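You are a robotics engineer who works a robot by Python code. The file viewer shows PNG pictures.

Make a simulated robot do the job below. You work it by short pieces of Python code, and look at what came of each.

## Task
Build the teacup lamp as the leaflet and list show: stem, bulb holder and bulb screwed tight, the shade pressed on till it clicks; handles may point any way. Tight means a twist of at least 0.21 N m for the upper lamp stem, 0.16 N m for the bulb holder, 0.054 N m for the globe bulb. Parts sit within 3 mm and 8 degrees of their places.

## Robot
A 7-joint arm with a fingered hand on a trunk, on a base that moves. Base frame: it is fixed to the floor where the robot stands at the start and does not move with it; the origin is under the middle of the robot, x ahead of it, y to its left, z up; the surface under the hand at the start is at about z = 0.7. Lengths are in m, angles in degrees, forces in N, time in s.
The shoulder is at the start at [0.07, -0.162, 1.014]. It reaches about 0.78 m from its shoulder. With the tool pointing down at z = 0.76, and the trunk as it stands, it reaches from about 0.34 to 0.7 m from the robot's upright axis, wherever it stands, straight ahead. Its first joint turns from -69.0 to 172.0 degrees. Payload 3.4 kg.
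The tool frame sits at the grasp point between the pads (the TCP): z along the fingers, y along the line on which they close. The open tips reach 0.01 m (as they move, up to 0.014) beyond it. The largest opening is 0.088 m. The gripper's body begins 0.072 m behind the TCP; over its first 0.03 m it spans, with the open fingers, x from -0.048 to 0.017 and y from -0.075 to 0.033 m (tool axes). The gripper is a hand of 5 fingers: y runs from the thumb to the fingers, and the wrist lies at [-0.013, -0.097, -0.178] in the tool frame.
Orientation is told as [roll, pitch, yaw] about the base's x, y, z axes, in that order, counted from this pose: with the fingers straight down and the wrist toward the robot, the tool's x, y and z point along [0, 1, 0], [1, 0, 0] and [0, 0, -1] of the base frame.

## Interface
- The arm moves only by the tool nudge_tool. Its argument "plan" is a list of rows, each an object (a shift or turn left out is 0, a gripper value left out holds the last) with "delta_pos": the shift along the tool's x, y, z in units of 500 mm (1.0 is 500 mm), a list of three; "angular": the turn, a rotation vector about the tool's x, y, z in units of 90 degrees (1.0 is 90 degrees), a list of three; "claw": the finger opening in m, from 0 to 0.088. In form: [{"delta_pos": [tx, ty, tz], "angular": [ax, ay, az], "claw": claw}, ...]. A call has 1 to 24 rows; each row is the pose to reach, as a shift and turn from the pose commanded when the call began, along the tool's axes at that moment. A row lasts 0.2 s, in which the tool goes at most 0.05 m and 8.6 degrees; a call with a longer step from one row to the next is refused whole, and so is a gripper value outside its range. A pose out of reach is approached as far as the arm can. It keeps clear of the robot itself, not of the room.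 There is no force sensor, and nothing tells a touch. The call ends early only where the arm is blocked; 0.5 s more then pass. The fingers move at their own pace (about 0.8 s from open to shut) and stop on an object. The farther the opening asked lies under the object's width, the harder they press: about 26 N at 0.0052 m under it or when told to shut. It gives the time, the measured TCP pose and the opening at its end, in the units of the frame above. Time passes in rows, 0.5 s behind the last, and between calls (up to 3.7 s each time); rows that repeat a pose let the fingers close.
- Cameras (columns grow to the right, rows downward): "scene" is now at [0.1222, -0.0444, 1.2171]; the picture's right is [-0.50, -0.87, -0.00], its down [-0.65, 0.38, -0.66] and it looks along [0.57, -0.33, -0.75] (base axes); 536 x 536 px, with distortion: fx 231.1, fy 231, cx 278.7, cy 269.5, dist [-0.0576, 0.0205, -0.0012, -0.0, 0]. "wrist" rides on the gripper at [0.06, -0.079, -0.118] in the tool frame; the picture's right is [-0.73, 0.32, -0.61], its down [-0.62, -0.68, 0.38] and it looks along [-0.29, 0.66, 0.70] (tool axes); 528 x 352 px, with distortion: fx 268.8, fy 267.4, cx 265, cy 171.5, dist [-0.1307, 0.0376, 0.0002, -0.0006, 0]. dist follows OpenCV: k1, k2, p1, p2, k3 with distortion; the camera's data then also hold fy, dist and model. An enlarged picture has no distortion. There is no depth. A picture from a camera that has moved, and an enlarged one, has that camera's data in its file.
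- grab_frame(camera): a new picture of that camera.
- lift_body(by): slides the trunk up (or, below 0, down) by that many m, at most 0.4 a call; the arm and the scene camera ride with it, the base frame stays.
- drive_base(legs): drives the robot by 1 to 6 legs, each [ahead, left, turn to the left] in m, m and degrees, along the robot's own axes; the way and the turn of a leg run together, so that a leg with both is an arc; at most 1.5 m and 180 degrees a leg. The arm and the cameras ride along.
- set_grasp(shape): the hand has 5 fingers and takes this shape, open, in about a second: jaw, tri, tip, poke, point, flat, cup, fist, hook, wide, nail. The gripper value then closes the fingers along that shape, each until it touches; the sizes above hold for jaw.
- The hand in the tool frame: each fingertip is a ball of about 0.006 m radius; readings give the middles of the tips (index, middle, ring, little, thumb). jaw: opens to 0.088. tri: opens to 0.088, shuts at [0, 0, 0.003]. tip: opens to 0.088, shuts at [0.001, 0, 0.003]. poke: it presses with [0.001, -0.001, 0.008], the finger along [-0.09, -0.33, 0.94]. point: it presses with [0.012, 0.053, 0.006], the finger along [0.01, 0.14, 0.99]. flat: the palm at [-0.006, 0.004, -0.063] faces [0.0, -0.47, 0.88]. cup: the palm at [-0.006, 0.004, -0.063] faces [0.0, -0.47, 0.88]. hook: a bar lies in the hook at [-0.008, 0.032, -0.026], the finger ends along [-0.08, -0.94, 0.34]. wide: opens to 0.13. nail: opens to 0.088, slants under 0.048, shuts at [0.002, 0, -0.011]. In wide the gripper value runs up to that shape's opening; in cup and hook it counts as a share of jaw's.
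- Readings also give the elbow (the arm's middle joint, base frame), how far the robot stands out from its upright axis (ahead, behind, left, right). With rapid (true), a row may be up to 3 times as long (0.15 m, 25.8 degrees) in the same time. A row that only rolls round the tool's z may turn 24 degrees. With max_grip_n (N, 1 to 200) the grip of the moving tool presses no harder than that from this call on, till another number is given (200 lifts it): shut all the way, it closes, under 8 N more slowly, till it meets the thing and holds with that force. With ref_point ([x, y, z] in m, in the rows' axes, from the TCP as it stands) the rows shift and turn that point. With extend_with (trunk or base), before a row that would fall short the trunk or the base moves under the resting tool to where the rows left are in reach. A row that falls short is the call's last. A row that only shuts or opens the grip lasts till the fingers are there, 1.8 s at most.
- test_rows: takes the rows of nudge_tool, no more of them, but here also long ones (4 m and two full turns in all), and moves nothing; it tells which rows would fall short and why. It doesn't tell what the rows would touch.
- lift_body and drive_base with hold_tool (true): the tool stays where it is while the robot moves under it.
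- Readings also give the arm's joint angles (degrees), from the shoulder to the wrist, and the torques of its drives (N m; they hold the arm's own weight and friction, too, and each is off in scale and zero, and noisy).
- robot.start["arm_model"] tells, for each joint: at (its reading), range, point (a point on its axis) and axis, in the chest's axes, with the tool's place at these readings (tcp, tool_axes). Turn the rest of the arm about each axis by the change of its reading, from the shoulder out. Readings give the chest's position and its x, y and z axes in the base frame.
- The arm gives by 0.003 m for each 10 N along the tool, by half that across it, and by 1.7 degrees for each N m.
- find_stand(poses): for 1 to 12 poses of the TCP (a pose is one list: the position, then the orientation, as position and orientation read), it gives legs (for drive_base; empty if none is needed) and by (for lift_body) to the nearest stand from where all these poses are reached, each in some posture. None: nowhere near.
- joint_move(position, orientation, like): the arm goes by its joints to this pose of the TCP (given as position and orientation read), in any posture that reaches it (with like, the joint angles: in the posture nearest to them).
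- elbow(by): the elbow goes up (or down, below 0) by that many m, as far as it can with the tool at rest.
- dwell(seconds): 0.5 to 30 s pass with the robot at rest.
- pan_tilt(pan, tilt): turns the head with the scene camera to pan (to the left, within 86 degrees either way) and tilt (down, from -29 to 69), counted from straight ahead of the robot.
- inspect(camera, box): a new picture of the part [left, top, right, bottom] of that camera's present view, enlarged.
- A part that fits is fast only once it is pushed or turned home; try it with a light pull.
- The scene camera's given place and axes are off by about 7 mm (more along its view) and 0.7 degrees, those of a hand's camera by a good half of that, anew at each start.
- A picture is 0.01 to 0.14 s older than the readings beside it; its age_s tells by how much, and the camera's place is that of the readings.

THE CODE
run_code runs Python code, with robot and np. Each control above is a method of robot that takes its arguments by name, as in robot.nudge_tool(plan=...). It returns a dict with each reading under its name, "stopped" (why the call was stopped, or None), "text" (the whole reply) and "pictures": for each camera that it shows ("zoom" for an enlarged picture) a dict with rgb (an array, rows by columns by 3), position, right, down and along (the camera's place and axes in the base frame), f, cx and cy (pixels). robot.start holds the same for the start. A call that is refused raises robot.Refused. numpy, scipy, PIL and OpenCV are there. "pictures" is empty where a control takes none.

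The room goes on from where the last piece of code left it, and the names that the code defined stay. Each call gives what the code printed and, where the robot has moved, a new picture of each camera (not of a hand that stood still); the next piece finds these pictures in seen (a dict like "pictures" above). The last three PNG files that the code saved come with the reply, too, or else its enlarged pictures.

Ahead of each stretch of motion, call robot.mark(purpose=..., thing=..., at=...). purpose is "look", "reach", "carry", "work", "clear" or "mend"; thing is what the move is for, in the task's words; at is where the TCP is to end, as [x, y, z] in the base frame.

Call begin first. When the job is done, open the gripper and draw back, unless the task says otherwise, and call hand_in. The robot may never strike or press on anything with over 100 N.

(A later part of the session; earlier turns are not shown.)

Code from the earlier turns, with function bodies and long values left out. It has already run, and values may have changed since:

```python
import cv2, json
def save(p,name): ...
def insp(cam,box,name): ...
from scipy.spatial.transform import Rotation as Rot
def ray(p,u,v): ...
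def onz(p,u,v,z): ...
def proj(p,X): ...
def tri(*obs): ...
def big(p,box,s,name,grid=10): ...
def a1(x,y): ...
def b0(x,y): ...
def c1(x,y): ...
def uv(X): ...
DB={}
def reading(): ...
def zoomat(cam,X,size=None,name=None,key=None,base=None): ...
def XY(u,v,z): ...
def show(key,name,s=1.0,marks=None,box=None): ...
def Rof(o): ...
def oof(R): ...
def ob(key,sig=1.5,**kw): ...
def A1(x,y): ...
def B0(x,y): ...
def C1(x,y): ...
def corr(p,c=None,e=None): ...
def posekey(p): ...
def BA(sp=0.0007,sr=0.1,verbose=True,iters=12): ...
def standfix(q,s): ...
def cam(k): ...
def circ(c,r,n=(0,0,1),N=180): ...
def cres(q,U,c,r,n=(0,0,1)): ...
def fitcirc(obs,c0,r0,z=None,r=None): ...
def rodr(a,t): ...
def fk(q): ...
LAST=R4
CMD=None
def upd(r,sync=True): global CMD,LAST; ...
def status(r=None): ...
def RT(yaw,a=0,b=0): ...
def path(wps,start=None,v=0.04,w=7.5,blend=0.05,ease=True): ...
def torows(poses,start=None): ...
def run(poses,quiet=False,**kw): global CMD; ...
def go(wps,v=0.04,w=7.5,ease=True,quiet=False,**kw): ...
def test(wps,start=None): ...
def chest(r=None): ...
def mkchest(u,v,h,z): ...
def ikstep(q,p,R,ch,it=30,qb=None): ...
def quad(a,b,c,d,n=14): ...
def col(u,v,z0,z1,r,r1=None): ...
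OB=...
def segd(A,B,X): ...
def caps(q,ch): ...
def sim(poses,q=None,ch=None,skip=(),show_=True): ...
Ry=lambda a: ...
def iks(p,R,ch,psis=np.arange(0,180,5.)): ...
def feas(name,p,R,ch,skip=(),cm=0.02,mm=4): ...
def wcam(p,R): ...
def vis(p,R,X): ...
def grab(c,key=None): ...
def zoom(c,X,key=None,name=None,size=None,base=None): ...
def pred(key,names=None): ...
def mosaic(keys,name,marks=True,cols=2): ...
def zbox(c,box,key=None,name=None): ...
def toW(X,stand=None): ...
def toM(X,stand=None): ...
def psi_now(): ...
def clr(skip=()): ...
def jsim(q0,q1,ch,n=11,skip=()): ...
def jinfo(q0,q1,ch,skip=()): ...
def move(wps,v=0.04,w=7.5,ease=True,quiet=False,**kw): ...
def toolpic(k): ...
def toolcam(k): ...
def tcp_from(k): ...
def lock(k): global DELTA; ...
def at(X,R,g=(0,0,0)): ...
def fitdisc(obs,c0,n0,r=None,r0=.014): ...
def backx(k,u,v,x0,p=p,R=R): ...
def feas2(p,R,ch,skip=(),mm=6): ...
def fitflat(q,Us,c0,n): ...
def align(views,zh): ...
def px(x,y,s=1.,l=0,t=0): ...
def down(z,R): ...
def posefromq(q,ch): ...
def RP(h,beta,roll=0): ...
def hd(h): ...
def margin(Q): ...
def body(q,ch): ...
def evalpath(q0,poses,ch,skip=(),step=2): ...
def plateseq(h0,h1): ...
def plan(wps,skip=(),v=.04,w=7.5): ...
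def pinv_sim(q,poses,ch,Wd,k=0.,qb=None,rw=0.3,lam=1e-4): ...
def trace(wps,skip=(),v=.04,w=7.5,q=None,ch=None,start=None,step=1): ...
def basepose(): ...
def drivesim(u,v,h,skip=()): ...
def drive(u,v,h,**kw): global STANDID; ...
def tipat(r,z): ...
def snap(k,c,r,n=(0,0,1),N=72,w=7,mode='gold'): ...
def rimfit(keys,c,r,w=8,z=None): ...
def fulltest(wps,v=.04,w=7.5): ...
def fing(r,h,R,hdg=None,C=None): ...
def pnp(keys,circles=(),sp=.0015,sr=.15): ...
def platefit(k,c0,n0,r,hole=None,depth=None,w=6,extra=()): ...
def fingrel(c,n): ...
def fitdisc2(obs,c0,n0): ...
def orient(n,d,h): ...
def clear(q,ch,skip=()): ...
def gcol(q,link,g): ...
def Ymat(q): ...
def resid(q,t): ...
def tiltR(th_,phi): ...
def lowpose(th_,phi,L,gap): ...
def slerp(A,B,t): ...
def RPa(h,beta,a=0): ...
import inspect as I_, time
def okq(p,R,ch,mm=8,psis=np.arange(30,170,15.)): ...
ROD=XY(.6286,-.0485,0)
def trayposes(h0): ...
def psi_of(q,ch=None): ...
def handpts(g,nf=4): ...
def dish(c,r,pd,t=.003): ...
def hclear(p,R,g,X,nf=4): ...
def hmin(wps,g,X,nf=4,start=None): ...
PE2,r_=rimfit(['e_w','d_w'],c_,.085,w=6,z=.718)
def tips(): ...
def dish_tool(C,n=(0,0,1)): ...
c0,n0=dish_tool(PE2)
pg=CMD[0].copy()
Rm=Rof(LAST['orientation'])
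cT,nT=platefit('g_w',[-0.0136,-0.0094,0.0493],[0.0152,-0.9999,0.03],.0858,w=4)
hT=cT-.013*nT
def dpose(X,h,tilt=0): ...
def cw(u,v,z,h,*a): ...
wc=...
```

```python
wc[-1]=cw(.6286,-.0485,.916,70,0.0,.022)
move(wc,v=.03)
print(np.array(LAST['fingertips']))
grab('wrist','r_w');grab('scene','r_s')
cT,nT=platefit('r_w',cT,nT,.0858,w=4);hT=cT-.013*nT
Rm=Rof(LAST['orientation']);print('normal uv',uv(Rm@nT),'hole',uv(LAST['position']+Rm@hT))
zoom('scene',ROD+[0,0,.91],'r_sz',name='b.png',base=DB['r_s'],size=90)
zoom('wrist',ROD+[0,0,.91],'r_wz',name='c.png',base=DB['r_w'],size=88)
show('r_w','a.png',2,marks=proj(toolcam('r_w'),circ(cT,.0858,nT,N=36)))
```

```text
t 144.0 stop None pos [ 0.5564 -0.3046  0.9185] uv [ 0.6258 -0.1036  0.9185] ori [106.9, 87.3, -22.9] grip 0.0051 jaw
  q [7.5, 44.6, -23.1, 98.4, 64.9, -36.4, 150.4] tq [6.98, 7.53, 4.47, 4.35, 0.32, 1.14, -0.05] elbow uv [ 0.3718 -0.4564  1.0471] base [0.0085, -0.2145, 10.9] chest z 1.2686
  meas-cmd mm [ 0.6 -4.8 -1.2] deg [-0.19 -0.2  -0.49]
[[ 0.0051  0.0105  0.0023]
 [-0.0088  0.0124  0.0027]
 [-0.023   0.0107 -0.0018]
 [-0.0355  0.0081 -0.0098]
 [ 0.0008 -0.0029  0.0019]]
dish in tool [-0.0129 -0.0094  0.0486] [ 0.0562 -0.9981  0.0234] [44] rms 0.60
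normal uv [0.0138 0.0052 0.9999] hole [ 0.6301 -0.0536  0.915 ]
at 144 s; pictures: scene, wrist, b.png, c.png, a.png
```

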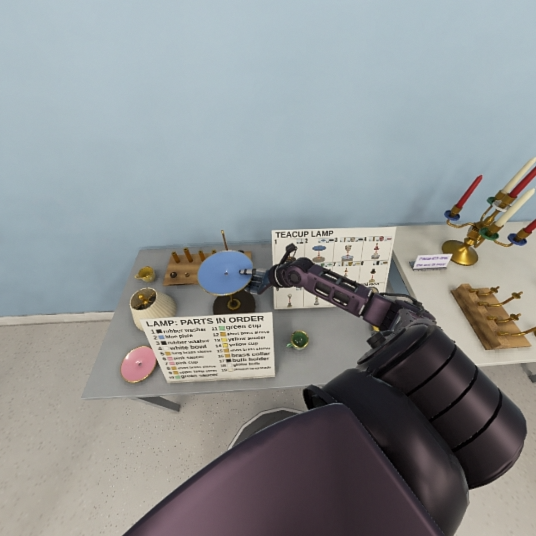

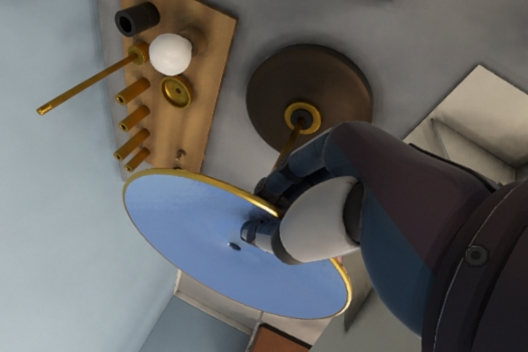

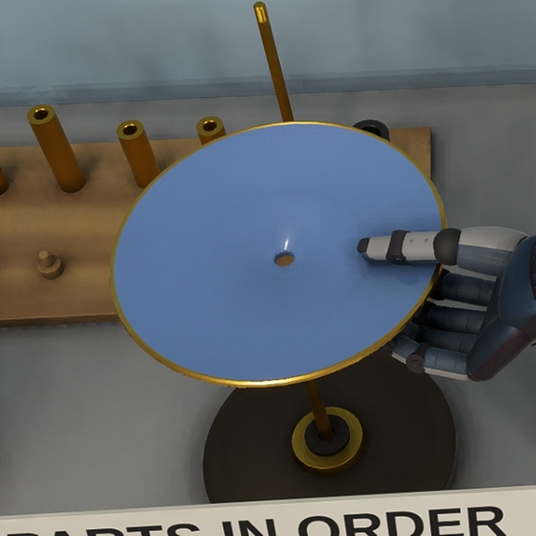

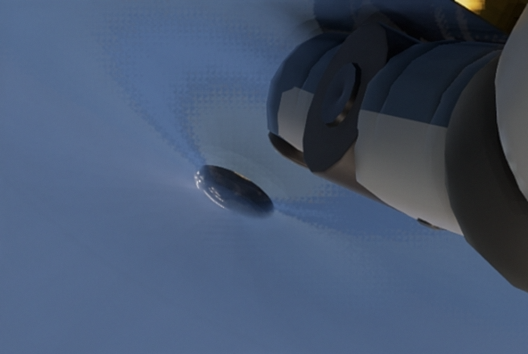

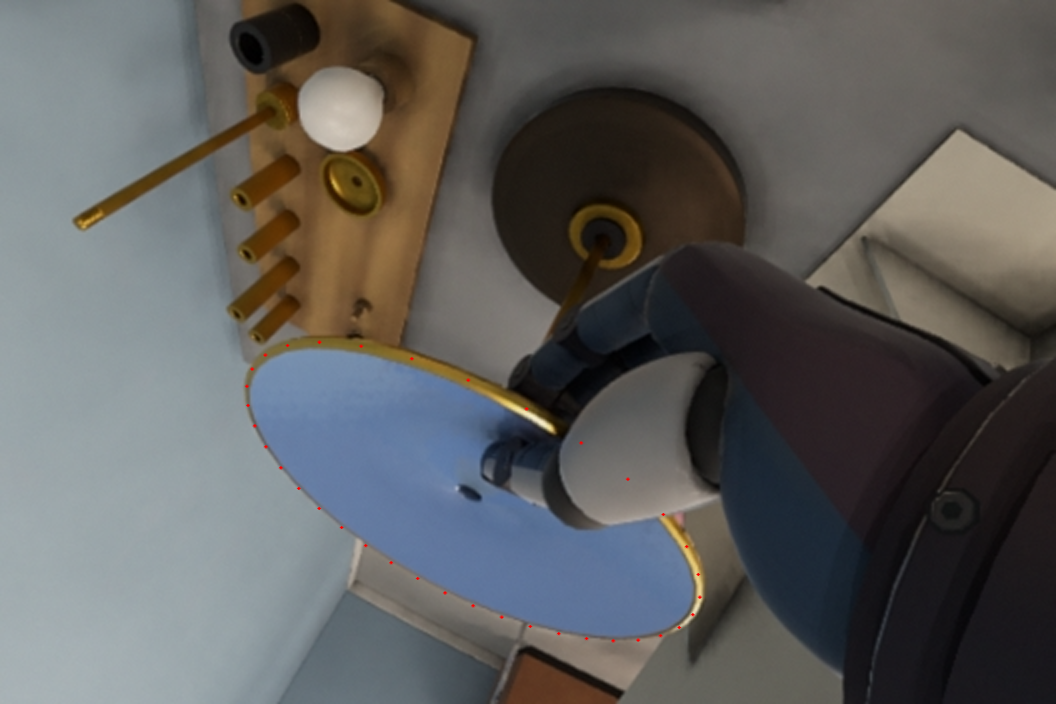

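```python
def rodpts(k,z0,z1,rr=.0042,axis=None,N=14,wide=2.2,thr=.12):
    """pixels on the rod's middle line, found from its two edges"""
    q=cam(k);im=cv2.GaussianBlur(q['rgb'].astype(np.float32),(0,0),.9);G=(im[...,0]-im[...,2])/(im.sum(2)+30)
    A=(ROD if axis is None else axis)[:2];out=[];W_=[]
    for z in np.linspace(z0,z1,N):
        X=np.r_[A,z];u=proj(q,X);t=proj(q,X+[0,0,.002])-u;t/=np.linalg.norm(t);n=np.array([t[1],-t[0]])
        w=rr*q['f']/((X-q['position'])@q['along']);s=np.arange(-wide*w,wide*w,.25);P_=(u+s[:,None]*n).astype(np.float32)
        if P_.min()<1 or P_[:,0].max()>im.shape[1]-2 or P_[:,1].max()>im.shape[0]-2: continue
        g=cv2.remap(G,P_[:,0][None],P_[:,1][None],cv2.INTER_LINEAR)[0];i=g.argmax()
        if g[i]-max(g[0],g[-1])<thr: continue
        a=i;b=i;ta=(g[i]+g[0])/2;tb=(g[i]+g[-1])/2
        a=np.where(g>ta)[0][0];b=np.where(g>tb)[0][-1];out.append(u+n*(s[a]+s[b])/2);W_.append((s[b]-s[a])/2/w)
    out=np.array(out);W_=np.array(W_)
    if len(out)>2: out=out[np.abs(W_-np.median(W_))<.15]
    return out
def rodoff(k,U,axis=None):
    """offset (mm) of the seen middle line from the mapped axis, at each pixel; and the plane's normal"""
    q=cam(k);A=(ROD if axis is None else axis)*[1,1,0];n=np.cross(A-q['position']*[1,1,0],[0,0,1]);n/=np.linalg.norm(n);o=[]
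    for u in U:
        p,d=ray(q,*u);h=A-p*[1,1,0];t=(h@h)/(d[:2]@h[:2]);X=p+t*d;o.append((X[2],(X-A)@n*1000))
    return np.array(o),n
zoom('wrist',ROD+[0,0,.785],'r_wr',base=DB['r_w'],size=110)
Uw=rodpts('r_wr',.76,.83,N=24);Us=rodpts('r_sz',.75,.80)
print(rodoff('r_wr',Uw)[0].round(3).T);print(rodoff('r_sz',Us)[0].round(3).T)
show('r_wr','a.png',1.5,marks=Uw)
show('r_sz','b.png',8,box=(255,230,315,290),marks=[[284.3,258.7],proj(cam('r_sz'),ROD+[0,0,.915])])
show('r_wz','c.png',4,box=(170,140,300,240),marks=[[233.5,191],proj(cam('r_wz'),ROD+[0,0,.915])])
c_,r_=rimfit(['r_sz'],LAST['position']+Rm@cT,.0853,w=8,z=.928)
```

```text
[[0.76  0.763 0.766 0.769 0.772 0.775 0.778 0.781 0.784 0.787 0.79  0.793]
 [1.369 1.363 1.386 1.381 1.348 1.345 1.371 1.312 1.311 1.144 1.174 1.616]]
[[ 0.75   0.754  0.762  0.765  0.769  0.773  0.777  0.781  0.785  0.788
   0.792  0.796]
 [-0.458 -0.424 -0.429 -0.469 -0.581 -0.546 -0.51  -0.475 -0.439 -0.476
  -0.44  -0.405]]
{'r_sz': 47} [ 0.6305 -0.0529  0.928 ] 0.0847 0.00044
at 144 s; pictures: a.png, b.png, c.png
```

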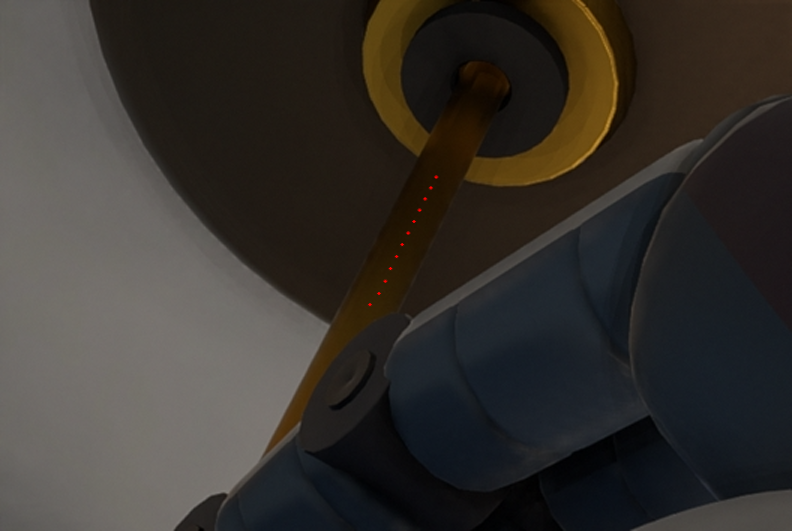

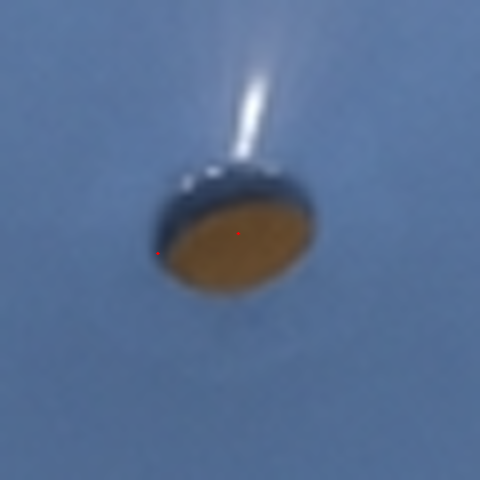

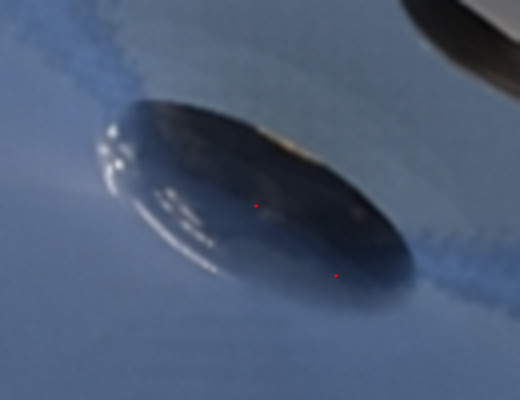

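```python
def shift2(views,axis=None):
    """views: (key, pixel of the hole, seen offset of the rod in mm) -> horizontal shift"""
    A=[];b=[]
    for k,u,o in views:
        r_,n=rodoff(k,[u],axis);A.append(n[:2]);b.append(-(r_[0,1]-o)/1000);print('  ',k,'n',uv(n).round(2),'off %.2f'%(r_[0,1]-o),'z %.4f'%r_[0,0])
    x=np.r_[np.linalg.lstsq(np.array(A),np.array(b),rcond=None)[0],0];print('   shift uv mm',(uv(x)*1000).round(2));return x
x=shift2([('r_sz',(283.9,257.8),-.46),('r_wz',(233.6,191.4),1.2)])
print(tri((cam('r_sz'),283.9,257.8),(cam('r_wz'),233.6,191.4)))
print(resid(np.array(LAST['joint angles']),LAST['joint torques']) if 'joint torques' in LAST else LAST.keys())
```

```text
r_sz n [ 0.3  -0.95  0.  ] off 5.66 z 0.9154
   r_wz n [1.   0.06 0.  ] off 2.10 z 0.9142
   shift uv mm [-2.41  5.17  0.  ]
(array([ 0.5783, -0.2587,  0.9155]), [0.001, 0.001])
[ 0.7787  0.6168  0.8833  1.1383  0.1224  0.5238 -0.0418]
at 144 s; pictures: none, as the robot has not moved
```

```python
move([(CMD[0]+x+[0,0,-.0075],CMD[1],0.0,.006)])
def look(X,tag,rz=None):
    grab('wrist',tag+'_w');grab('scene',tag+'_s')
    zoom('scene',X,tag+'_sz',base=DB[tag+'_s'],size=90);zoom('wrist',X,tag+'_wz',base=DB[tag+'_w'],size=88)
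    if rz is not None: zoom('wrist',np.r_[X[:2],rz],tag+'_wr',base=DB[tag+'_w'],size=110)
def crop(k,X,name,half,s,marks=()):
    u=proj(cam(k),X);l,t=int(u[0]-half),int(u[1]-half);H_,W_=DB[k]['rgb'].shape[:2];l=min(max(l,0),W_-2*half);t=min(max(t,0),H_-2*half)
    show(k,name,s,box=(l,t,l+2*half,t+2*half),marks=[u]+list(marks));CR[k]=(s,l,t);print(k,'crop',CR[k])
CR={}
def cp(k,x,y): s,l,t=CR[k];return ((x+.5)/s-.5+l,(y+.5)/s-.5+t)
look(ROD+[0,0,.907],'r',.785)
for k,z0,z1 in (('r_wr',.76,.80),('r_sz',.75,.79)): print(k,np.median(rodoff(k,rodpts(k,z0,z1))[0][:,1]).round(2))
crop('r_sz',ROD+[0,0,.9075],'a.png',30,8);crop('r_wz',ROD+[0,0,.9075],'b.png',70,4)
```

```text
t 145.0 stop None pos [ 0.5579 -0.2979  0.9119] uv [ 0.625  -0.0968  0.9119] ori [107.2, 87.5, -22.4] grip 0.0044 jaw
  q [7.7, 43.3, -23.7, 97.4, 63.9, -36.0, 150.1] tq [6.9, 6.59, 4.65, 4.41, 0.25, 1.13, 0.0] elbow uv [ 0.372  -0.4546  1.0414] base [0.0085, -0.2145, 10.9] chest z 1.2686
  meas-cmd mm [ 2.7 -3.7 -0.3] deg [-0.1  -0.02 -0.29]
r_wr 1.72
r_sz -0.41
r_sz crop (8, 241, 240)
r_wz crop (4, 200, 106)
at 145 s; pictures: scene, wrist, a.png, b.png
```

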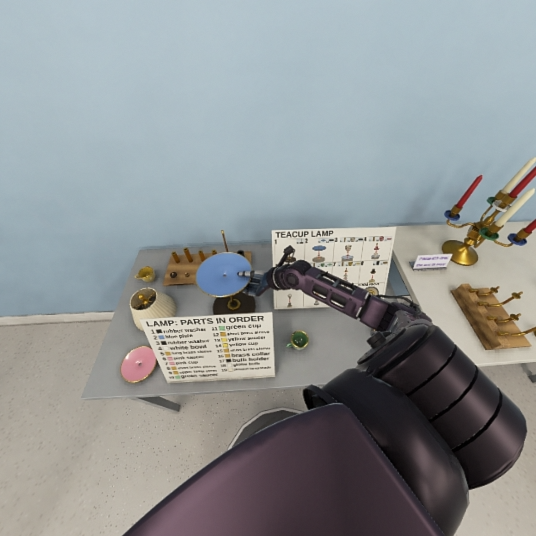

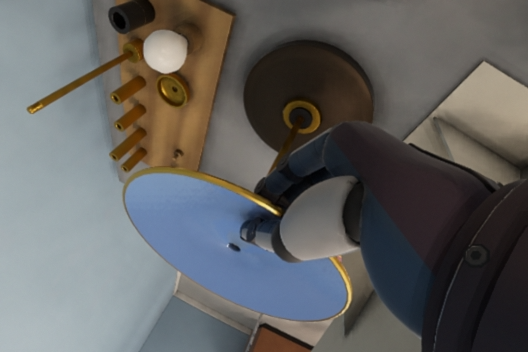

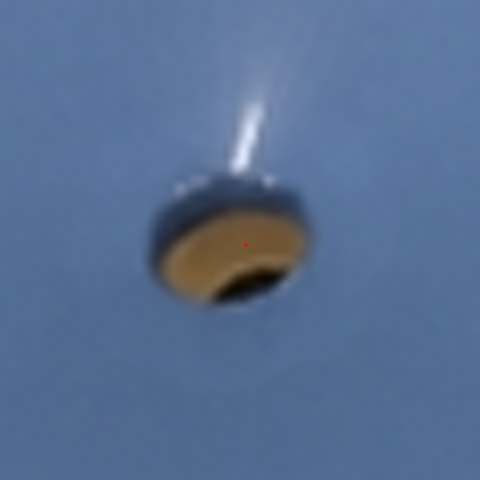

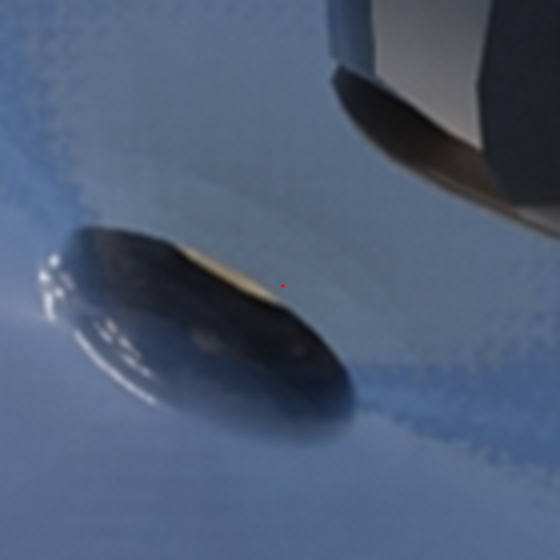

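```python
x=shift2([('r_sz',cp('r_sz',231,238),-.41),('r_wz',cp('r_wz',197,337),1.5)])
cT,nT=platefit('r_w',cT,nT,.0858,w=4);hT=cT-.013*nT;Rm=Rof(LAST['orientation']);print('normal uv',uv(Rm@nT),'hole',uv(LAST['position']+Rm@hT));print(np.array(LAST['fingertips']))
```

```text
r_sz n [ 0.3  -0.95  0.  ] off -0.34 z 0.9086
   r_wz n [1.   0.05 0.  ] off 0.16 z 0.9103
   shift uv mm [-0.14 -0.4   0.  ]
dish in tool [-0.0128 -0.01    0.0485] [ 0.0691 -0.9976  0.0101] [44] rms 0.59
normal uv [ 0.0248 -0.0121  0.9996] hole [ 0.6291 -0.0467  0.909 ]
[[ 0.0051  0.0105  0.0023]
 [-0.0088  0.0124  0.0027]
 [-0.0232  0.0099 -0.0006]
 [-0.0355  0.0081 -0.0098]
 [ 0.0008 -0.0029  0.0019]]
at 145 s; pictures: none, as the robot has not moved
```

```python
move([(CMD[0]+x+[0,0,-.019],CMD[1],0.0,.005)])
look(ROD+[0,0,.893],'r',.785)
cT,nT=platefit('r_w',cT,nT,.0858,w=4);hT=cT-.013*nT;Rm=Rof(LAST['orientation']);print('normal uv',uv(Rm@nT),'hole',uv(LAST['position']+Rm@hT));print(np.array(LAST['fingertips']))
show('r_sz','a.png',1);show('r_wz','b.png',1)
```

```text
t 146.5 stop None pos [ 0.5578 -0.2974  0.8939] uv [ 0.6247 -0.0963  0.8939] ori [111.3, 87.5, -18.3] grip 0.0041 jaw
  q [7.7, 41.8, -24.8, 93.7, 66.0, -33.6, 145.9] tq [6.02, 6.01, 3.42, 3.61, 0.24, 0.71, -0.08] elbow uv [ 0.3683 -0.4445  1.0354] base [0.0085, -0.2145, 10.9] chest z 1.2687
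  meas-cmd mm [ 2.9 -2.9  0.7] deg [ 0.07 -0.08 -0.28]
dish in tool [-0.0125 -0.0134  0.0474] [ 0.0903 -0.9948 -0.048 ] [44] rms 0.54
normal uv [ 0.0246 -0.0772  0.9967] hole [ 0.6285 -0.0465  0.8946]
[[ 0.0052  0.0097  0.0031]
 [-0.0098  0.0113  0.0028]
 [-0.0232  0.0099 -0.0006]
 [-0.0355  0.0081 -0.0098]
 [ 0.0008 -0.0029  0.0019]]
at 147 s; pictures: scene, wrist, a.png, b.png
```

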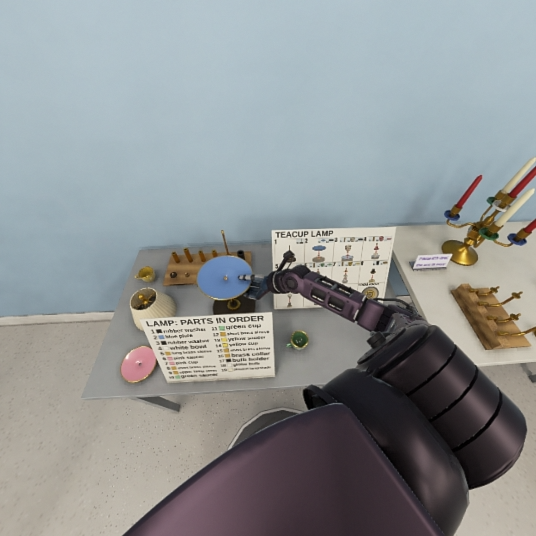

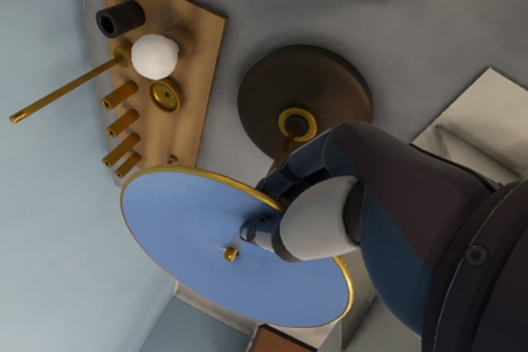

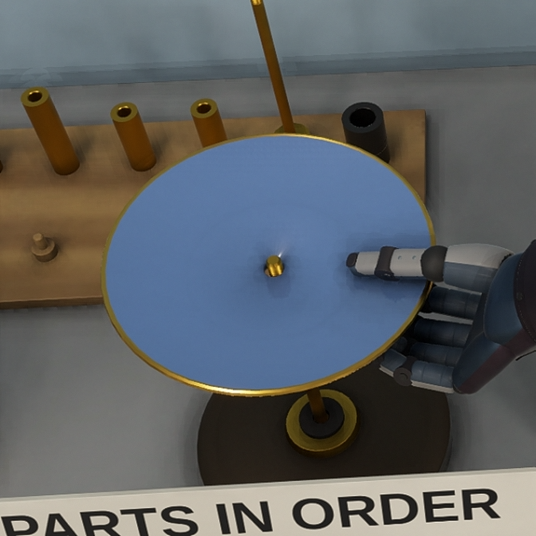

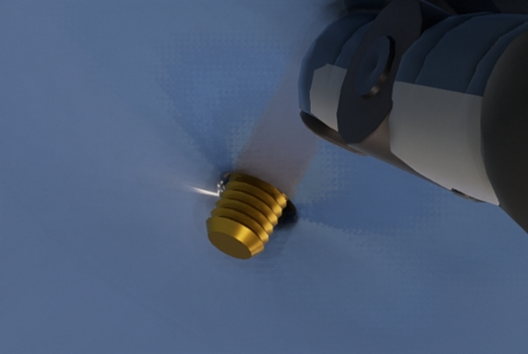

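```python
hw=CMD[0]+CMD[1]@hT
R=orient(nT,[0,0,1],70);R=slerp(CMD[1],R,.7)
wd=[(hw+XY(-.0005,-.001,-.02)-R@hT,R,0.0,.01),(hw+XY(-.001,-.0015,-.065)-R@hT,R,0.0,.014)]
trace(wd,step=3,skip=('lamp',))
move(wd)
look(ROD+[0,0,.83],'r')
cT,nT=platefit('r_w',cT,nT,.0858,w=6);hT=cT-.013*nT;Rm=Rof(LAST['orientation']);print('normal uv',uv(Rm@nT),'hole',uv(LAST['position']+Rm@hT));print(np.array(LAST['fingertips']))
show('r_sz','a.png',1);show('r_wz','b.png',1)
```

```text
[ 0.621 -0.095  0.89 ] [  8.  42. -25.  94.  66. -34. 146.] [(0.045, 'list', 'wrist'), (0.09, 'leaf', 'palm1')]
[ 0.62  -0.096  0.859] [  8.  40. -27.  88.  65. -32. 142.] [(0.042, 'list', 'wrist'), (0.076, 'leaf', 'palm1')]
[ 0.62  -0.096  0.831] [  9.  37. -29.  82.  70. -28. 134.] [(0.042, 'list', 'fore'), (0.064, 'leaf', 'palm1')]
t 148.3 stop None pos [ 0.5566 -0.2984  0.8292] uv [ 0.6239 -0.0977  0.8292] ori [68.0, 85.2, -61.6] grip 0.0047 jaw
  q [9.5, 37.8, -29.9, 81.5, 70.0, -27.7, 134.8] tq [6.56, 5.97, 3.66, 4.22, 0.24, 0.82, 0.0] elbow uv [ 0.3675 -0.4253  1.0254] base [0.0085, -0.2145, 10.9] chest z 1.2702
  meas-cmd mm [ 3.1 -2.9 -1.5] deg [-0.16 -0.03 -0.38]
dish in tool [-0.012  -0.0122  0.0481] [ 0.0621 -0.9979 -0.0187] [33] rms 0.95
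normal uv [-0.0101  0.0172  0.9998] hole [ 0.6288 -0.048   0.826 ]
[[ 0.0048  0.01    0.0018]
 [-0.0098  0.0113  0.0028]
 [-0.0244  0.0103 -0.0008]
 [-0.0355  0.0081 -0.0098]
 [ 0.0001 -0.0031  0.0016]]
at 148 s; pictures: scene, wrist, a.png, b.png
```

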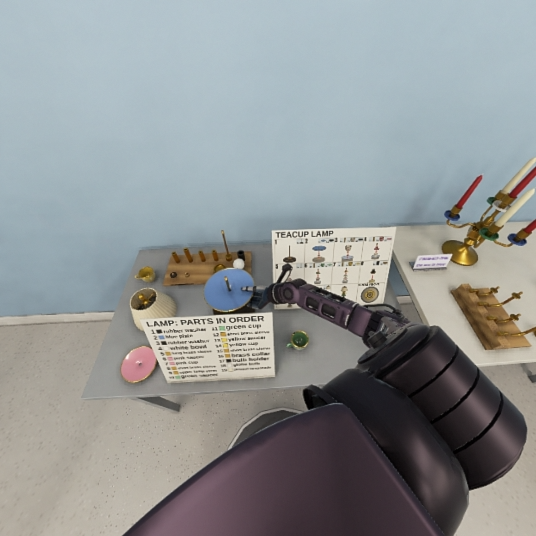

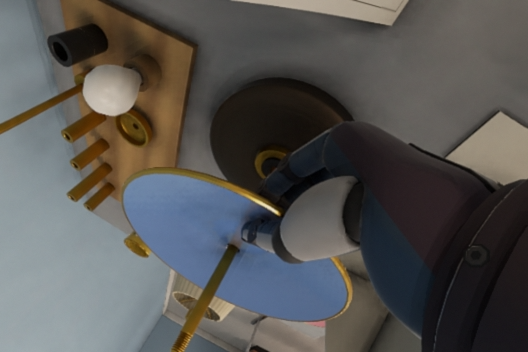

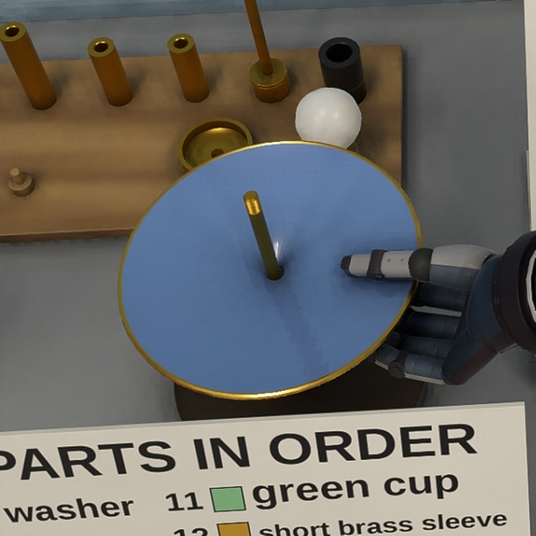

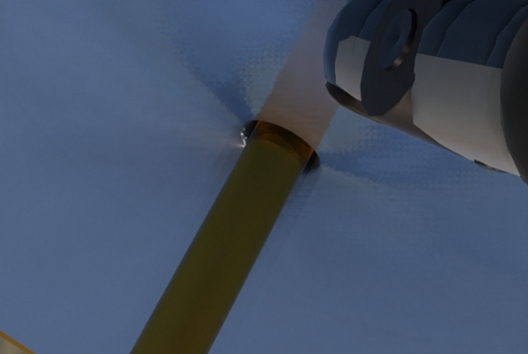

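```python
hw=CMD[0]+CMD[1]@hT;R=CMD[1]
pb=hw+XY(-.0003,0,.7465-.826)-R@hT
wd=[(pb+[0,0,.02],R,0.0,.016),(pb,R,0.0,.007)]
R2=R@Rot.from_euler('x',-5,degrees=True).as_matrix();print('z axis',uv(R[:,2]),uv(R2[:,2]))
wr=[(pb-.046*hd(72)+[0,0,.003],R2,.016,.01),(pb-.058*hd(72)+XY(-.008,0,.05),R2,.016,.02)]
LB=np.vstack([circ(ROD+[0,0,.722],r,N=120) for r in np.arange(.03,.0735,.004)]);PLX=dish(ROD+[0,0,.7395],.085,.015)
trace(wd+wr,step=2,skip=('lamp','lbase'));print(fulltest(wd+wr));print(hmin(wd,.008,LB)[-3:],hmin(wr,.016,LB,start=(pb,R)),hmin(wr,.016,PLX,start=(pb,R)))
```

```text
z axis [ 0.3416  0.9394 -0.0295] [ 0.3456  0.9312 -0.1162]
[ 0.62  -0.096  0.815] [ 10.  36. -31.  78.  75. -26. 129.] [(0.044, 'list', 'fore'), (0.056, 'leaf', 'palm1')]
[ 0.62  -0.096  0.784] [ 11.  32. -31.  69.  85. -25. 114.] [(0.043, 'leaf', 'palm1'), (0.049, 'list', 'fore')]
[ 0.62  -0.096  0.763] [ 12.  29. -29.  61.  91. -26. 103.] [(0.034, 'leaf', 'cam'), (0.051, 'list', 'fore')]
[ 0.619 -0.1    0.753] [ 12.  27. -28.  58.  94. -26.  98.] [(0.029, 'leaf', 'cam'), (0.053, 'list', 'fore')]
[ 0.613 -0.117  0.753] [ 10.  31. -29.  62.  90. -25. 105.] [(0.026, 'leaf', 'palm1'), (0.053, 'gcup', 'wrist')]
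[ 0.607 -0.135  0.756] [  8.  35. -31.  67.  86. -25. 112.] [(0.031, 'leaf', 'palm1'), (0.049, 'gcup', 'wrist')]
[ 0.598 -0.147  0.783] [  4.  41. -32.  78.  77. -24. 127.] [(0.036, 'leaf', 'held'), (0.047, 'prop', 'held')]
[ 0.594 -0.151  0.801] [  2.  44. -30.  84.  72. -25. 135.] [(0.039, 'leaf', 'held'), (0.046, 'prop', 'held')]
every row is in reach
[0.011, 0.007, 0.005] [0.003, 0.006, 0.009, 0.01, 0.014, 0.022, 0.034, 0.051, 0.063, 0.068] [0.005, 0.005, 0.006, 0.007, 0.008, 0.006, 0.004, 0.015, 0.027, 0.031]
at 148 s; pictures: scene, wrist
```

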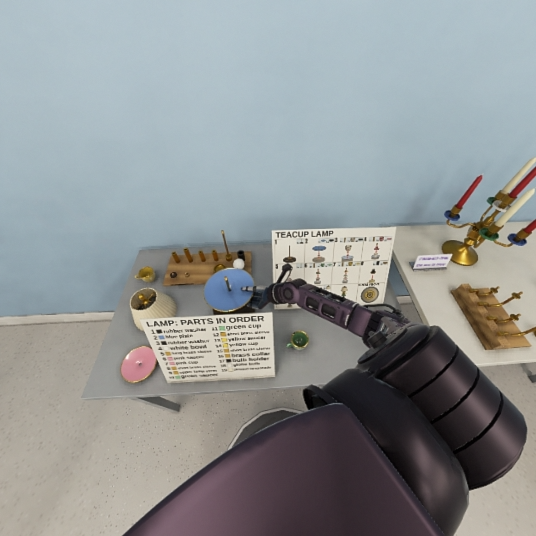

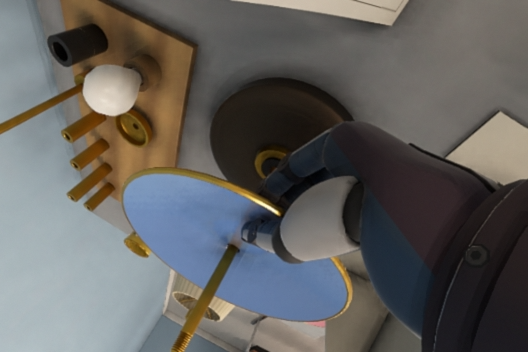

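```python
move(wd,quiet=True)
grab('wrist','r_w');cT,nT=platefit('r_w',cT,nT,.0858,w=6);hT=cT-.013*nT;Rm=Rof(LAST['orientation']);print('normal uv',uv(Rm@nT),'hole',uv(LAST['position']+Rm@hT))
assert abs((LAST['position']+Rm@hT)[2]-.7465)<.004
HELD=None
wr=[(pb,R,.02),(pb-.056*hd(71)+[0,0,.002],R2,.02,.011)]
robot.mark(purpose='clear',thing='blue plate',at=[float(x) for x in wr[-1][0]])
run([(pb,R,.02)],quiet=True)
move(wr[1:])
look(ROD+[0,0,.745],'r')
show('r_sz','a.png',1.5);show('r_w','b.png',2,marks=proj(cam('r_w'),circ(ROD+[0,0,.7525],.0858,N=36)))
```

```text
dish in tool [ 0.0557 -0.1591 -0.0918] [-0.6842 -0.2207 -0.6951] [4] rms 0.00
normal uv [-0.8929 -0.4033  0.2002] hole [ 0.6451 -0.1882  0.9222]
Traceback (most recent call last):
  File "code137", line 3, in <module>
    assert abs((LAST['position']+Rm@hT)[2]-.7465)<.004
           ^^^^^^^^^^^^^^^^^^^^^^^^^^^^^^^^^^^^^^^^^^^
AssertionError
at 151 s; pictures: scene, wrist
```

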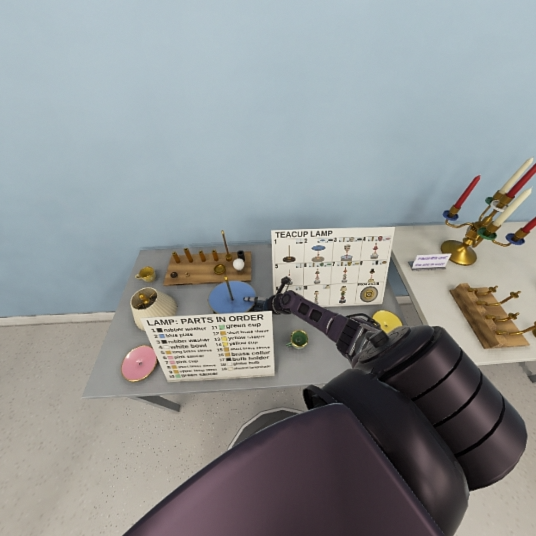

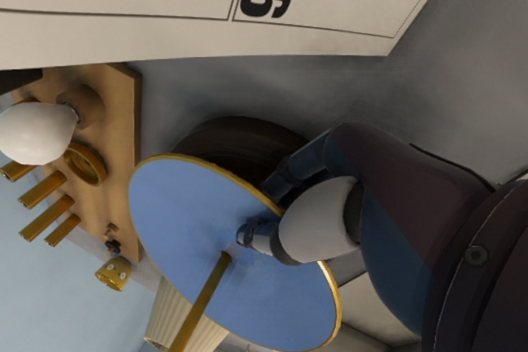

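```python
status();print(np.array(LAST['fingertips']))
look(ROD+[0,0,.75],'r')
U=np.array([[129,195],[135,168],[165,154],[200,161],[240,180],[275,205],[322,262],[337,295],[339,322],[326,345],[170,283],[143,245],[215,322]],float)
t=toolcam('r_w')
cT,nT,e=fitdisc2([(t,U,.0858)],np.array([-0.012,-0.0122,0.0481]),[0.0621,-0.9979,-0.0187]);print(cT,nT,e)
cT,nT=platefit('r_w',cT,nT,.0858,w=6);hT=cT-.013*nT;Rm=Rof(LAST['orientation']);print('normal uv',uv(Rm@nT),'hole',uv(LAST['position']+Rm@hT))
show('r_sz','a.png',1.5);show('r_w','b.png',2,marks=proj(t,circ(cT,.0858,nT,N=36)));show('r_wz','c.png',1.5)
```

```text
t 150.6 stop None pos [ 0.5539 -0.2991  0.758 ] uv [ 0.6216 -0.0992  0.758 ] ori [58.8, 85.0, -70.6] grip 0.0 jaw
  q [13.3, 27.4, -28.2, 57.7, 91.4, -26.8, 101.5] tq [-0.15, 4.72, -1.12, -3.91, -1.21, 0.24, 0.18] elbow uv [ 0.3633 -0.3737  1.0021] base [0.0083, -0.2145, 10.9] chest z 1.2696
  meas-cmd mm [ 0.7 -3.7  6.8] deg [-0.67  0.61 -0.22]
[[ 0.0049  0.008   0.0018]
 [-0.0088  0.0053  0.0035]
 [-0.0227  0.0098 -0.0004]
 [-0.0355  0.0081 -0.0098]
 [ 0.0016 -0.0055  0.0038]]
[-0.0077 -0.0181  0.0477] [ 0.2868 -0.9573 -0.0362] 0.0003228319474943585
dish in tool [-0.0073 -0.019   0.0485] [ 0.2762 -0.9598 -0.0494] [41] rms 0.50
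normal uv [ 0.1895 -0.0752  0.979 ] hole [ 0.628  -0.0489  0.7614]
at 151 s; pictures: a.png, b.png, c.png
```

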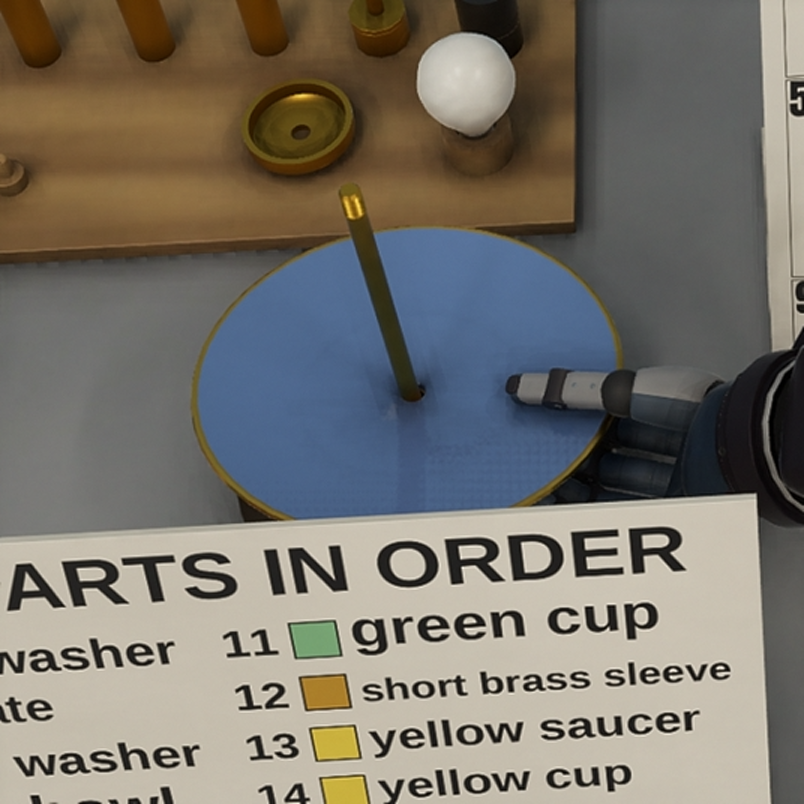

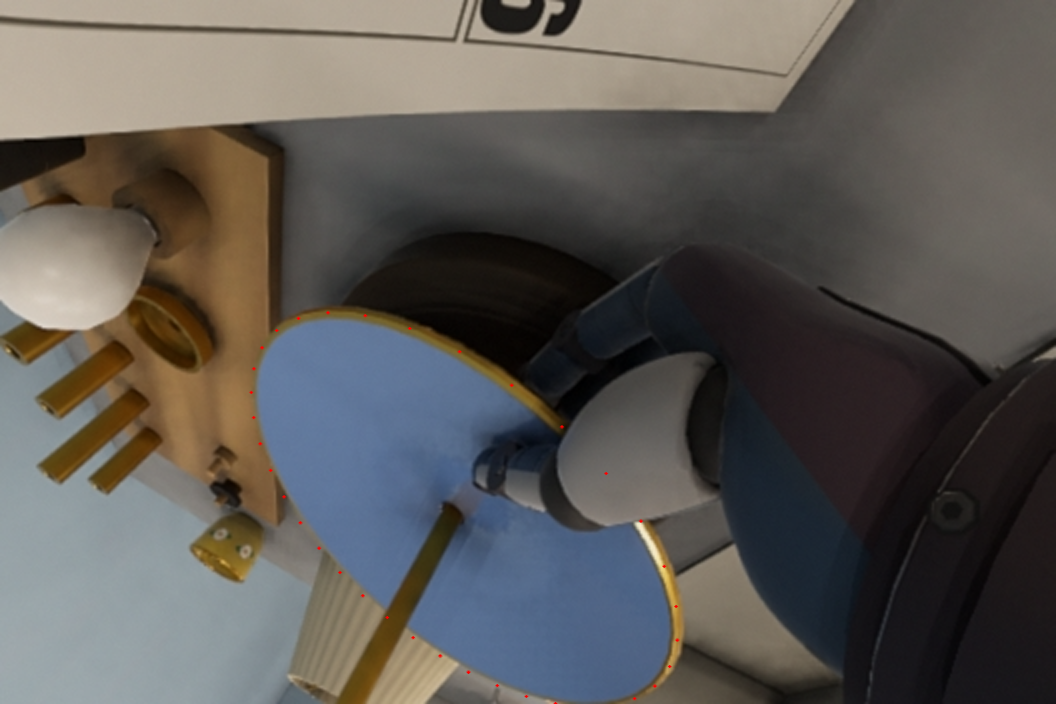

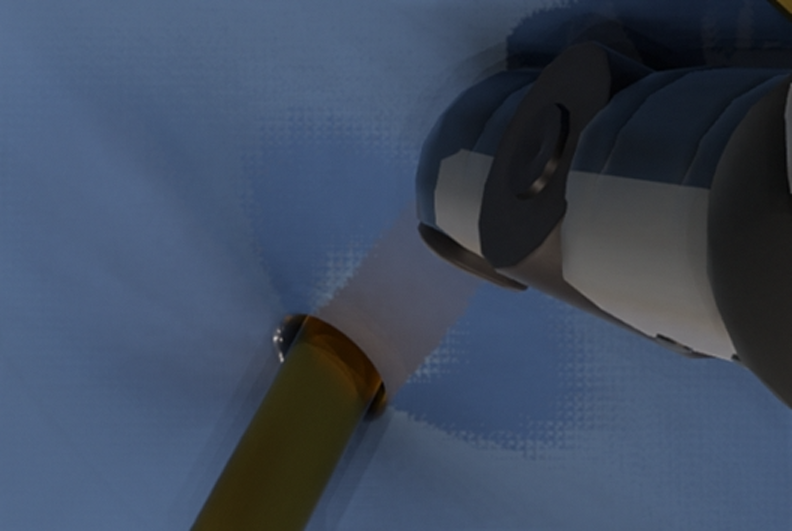

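```python
q=np.array(LAST['joint angles']);rs=resid(q,LAST['joint torques']);print(rs)
pp,RR,ps,ax=fk(q);X=pp+RR@np.array([-.009,.03,-.03]);J=np.cross(ax,X-ps);print('force (chest axes)',np.linalg.lstsq(J/np.array([.6,.6,.4,.3,.1,.1,.1])[:,None],-rs/np.array([.6,.6,.4,.3,.1,.1,.1]),rcond=None)[0])
HELD=None
pu=pb+[0,0,.0125]
wr=[(pu-.02*hd(71),R2,.019,.008),(pu-.057*hd(71)+[0,0,-.006],R2,.019,.009)]
robot.mark(purpose='clear',thing='blue plate',at=[float(x) for x in wr[-1][0]])
run([(pb+[0,0,.007],R,0.0),(pu,R,0.0),(pu,R,.019)],quiet=True)
move(wr)
look(ROD+[0,0,.745],'r')
show('r_sz','a.png',1.5);show('r_w','b.png',2,marks=proj(cam('r_w'),circ(ROD+[0,0,.7525],.0858,N=36)))
```

```text
[-7.1678 -0.0529 -3.276  -7.0386 -1.5104  0.0777  0.188 ]
force (chest axes) [-7.8388  1.4241 27.2098]
t 154.5 stop None pos [ 0.5184 -0.3438  0.7582] uv [ 0.6029 -0.1531  0.7582] ori [35.8, 81.9, -94.0] grip 0.0193 jaw
  q [5.7, 37.2, -31.1, 69.9, 86.2, -23.6, 113.6] tq [5.04, 6.99, 2.86, 3.2, 0.31, 0.33, -0.09] elbow uv [ 0.3508 -0.4277  1.0197] base [0.0084, -0.2145, 10.9] chest z 1.271
  meas-cmd mm [ 0.5 -3.6  0.5] deg [-0.17 -0.38 -0.37]
at 155 s; pictures: scene, wrist, a.png, b.png
```

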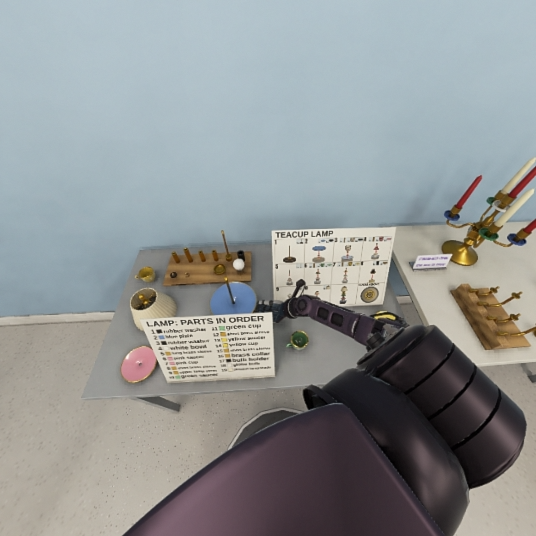

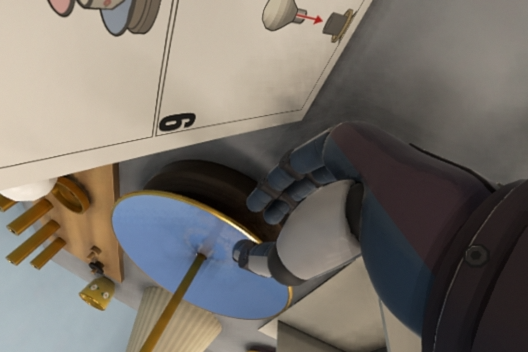

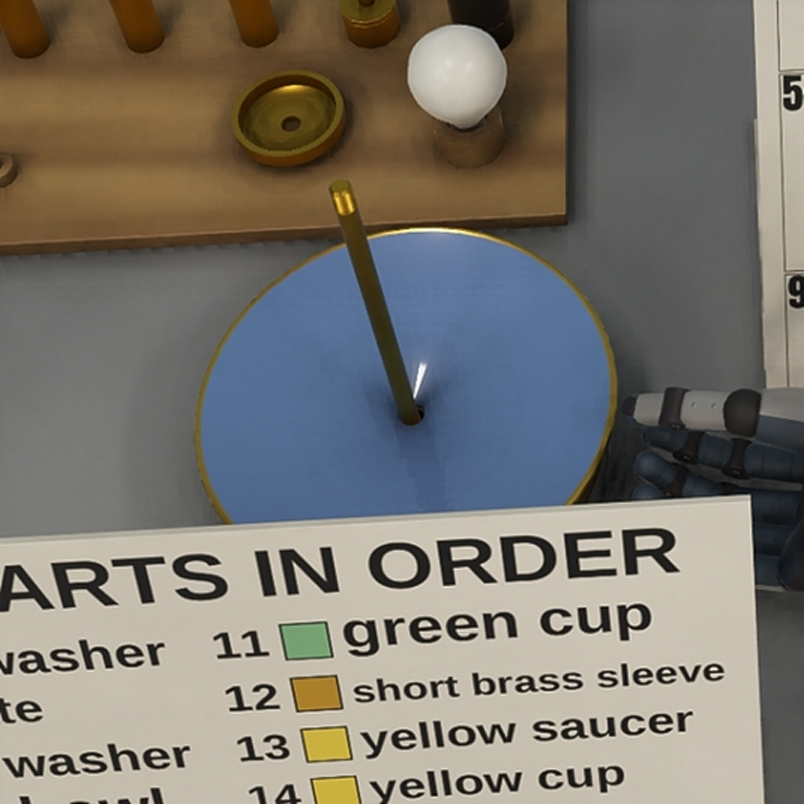

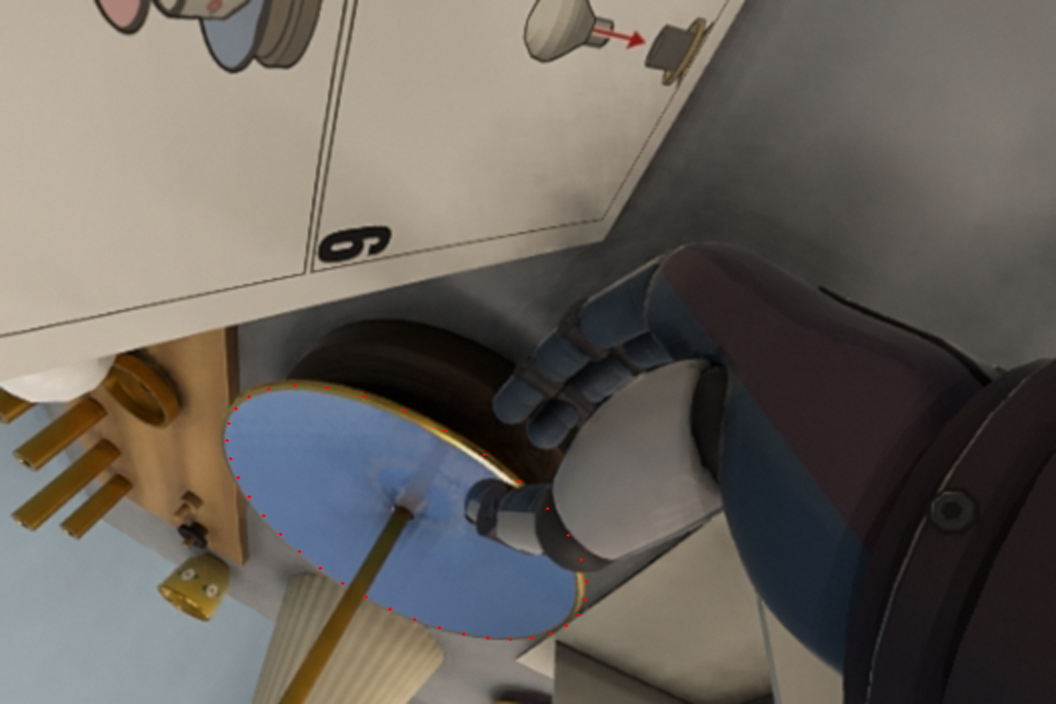

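```python
c_,r_=rimfit(['r_sz','r_w'],ROD+[0,0,.7525],.0855,w=6)
print('rod',np.median(rodoff('r_sz',rodpts('r_sz',.78,.88))[0][:,1]))
print({k:v for k,v in LAST.items() if k not in('pictures','text')})
print({k:(len(v),uv(v.min(0)).round(2),v[:,2].max().round(3)) for k,v in OB.items()})
OB['plate']=circ(ROD+[0,0,.7525],.087,N=48)
OB['sl']=np.vstack([col(.8665,v,.71,z,.0095) for v,z in ((.2105,.7656),(.1545,.786),(.0985,.7657),(.0425,.766))])
OB['ycup']=col(.77,.30,.70,.748,.03)
OB['bulb']=np.vstack([col(.793,-.065,.71,.785,.022),col(.861,-.069,.71,.757,.014)])
PEG=XY(.7865,.2100,0)
res=[];t0=time.time()
for z in (1.2,1.27):
  for u in (.14,.18,.22,.26):
    for v in (-.05,0,.05,.1,.14):
      for h in (0,15,30,45,60):
        if np.hypot(u-.375,v-.36)<.275: continue
        ch_=mkchest(u,v,h,z);ms=[]
        for p,R in ((PEG+[0,0,.716],RT(45)),(ROD+[0,0,.885],RT(45)),(ROD+[0,0,.92],RT(45))):
            s=okq(p,R,ch_,psis=[60,80,100,120,140])
            s=[min(x[2],200*min(clear(x[1],ch_,('lamp','sl','ycup')).values())[0]*3,300*body(x[1],ch_)) for x in s]
            if not s: break
            ms.append(max(s))
        else: res.append((round(min(ms)),u,v,h,z))
print(time.time()-t0,len(res));print(sorted(res)[::-1][:30])
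```

```text
{'r_sz': 48, 'r_w': 19} [ 0.629  -0.0491  0.7523] 0.0846 0.00039
rod -0.42541173159530166
{'stopped': None, 'time': 154.5, 'position': [0.5184, -0.3438, 0.7582], 'orientation': [35.8, 81.9, -94.0], 'grip_width': 0.0193, 'shape': 'jaw', 'fingertips': [[0.0055, 0.0161, 0.0024], [-0.0092, 0.0156, 0.0027], [-0.0227, 0.0163, -0.0001], [-0.0357, 0.0171, -0.0091], [0.0009, -0.0163, 0.0028]], 'joint angles': [5.7, 37.2, -31.1, 69.9, 86.2, -23.6, 113.6], 'joint torques': [5.04, 6.99, 2.86, 3.2, 0.31, 0.33, -0.09], 'elbow': [0.1897, -0.5196, 1.0197], "joints allow a turn about the tool's z of": [50.0, -90.0], 'trunk travel left (down, up)': [-0.756, 0.184], 'robot x, y, heading': [0.0084, -0.2145, 10.9], 'stands out': [0.494, 0.261, 0.261, 0.412], 'chest position': [0.0083, -0.2167, 1.271], 'chest axes': [[0.982, 0.1888, -0.0001], [-0.1888, 0.982, 0.0019], [0.0005, -0.0019, 1.0]], 'head pan, tilt': [-34.9, 52.0]}
{'list': (392, array([ 0.38, -0.22,  0.69]), np.float64(0.94)), 'leaf': (392, array([ 0.62, -0.67,  0.69]), np.float64(0.96)), 'shade': (156, array([0.58, 0.15, 0.7 ]), np.float64(0.826)), 'lamp': (64, array([ 0.63, -0.06,  0.72]), np.float64(0.9)), 'stem': (52, array([ 0.87, -0.02,  0.72]), np.float64(0.871)), 'wall': (800, array([ 0.98, -0.7 ,  0.7 ]), np.float64(1.4)), 'gcup': (80, array([ 0.46, -0.31,  0.7 ]), np.float64(0.749)), 'lbase': (32, array([ 0.58, -0.14,  0.7 ]), np.float64(0.722)), 'ysau': (32, array([ 0.48, -0.67,  0.7 ]), np.float64(0.715)), 'prop': (256, array([ 0.39, -0.16,  0.7 ]), np.float64(0.86))}
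9.513914823532104 27
[(16, 0.18, 0.14, 30, 1.27), (16, 0.18, 0.14, 15, 1.2), (16, 0.18, 0.1, 30, 1.27), (16, 0.18, 0.1, 15, 1.2), (16, 0.14, 0.1, 30, 1.2), (15, 0.14, 0.14, 30, 1.2), (14, 0.22, 0.1, 30, 1.27), (14, 0.18, 0.1, 30, 1.2), (14, 0.18, 0.05, 45, 1.27), (14, 0.18, 0, 60, 1.27), (14, 0.14, 0.05, 60, 1.27), (13, 0.18, 0.1, 45, 1.27), (13, 0.14, 0.14, 45, 1.27), (13, 0.14, 0.05, 30, 1.2), (12, 0.14, 0.1, 60, 1.27), (12, 0.14, 0, 45, 1.2), (11, 0.22, 0.1, 45, 1.27), (11, 0.18, 0.14, 45, 1.27), (11, 0.18, -0.05, 60, 1.27), (10, 0.26, 0.1, 15, 1.27), (10, 0.22, 0.05, 45, 1.27), (10, 0.22, 0.05, 30, 1.27), (10, 0.18, 0.05, 30, 1.2), (10, 0.14, 0.14, 60, 1.27), (9, 0.22, 0.1, 15, 1.2), (9, 0.18, 0.14, 30, 1.2), (8, 0.26, 0.1, 30, 1.27)]
at 155 s; pictures: none, as the robot has not moved
```

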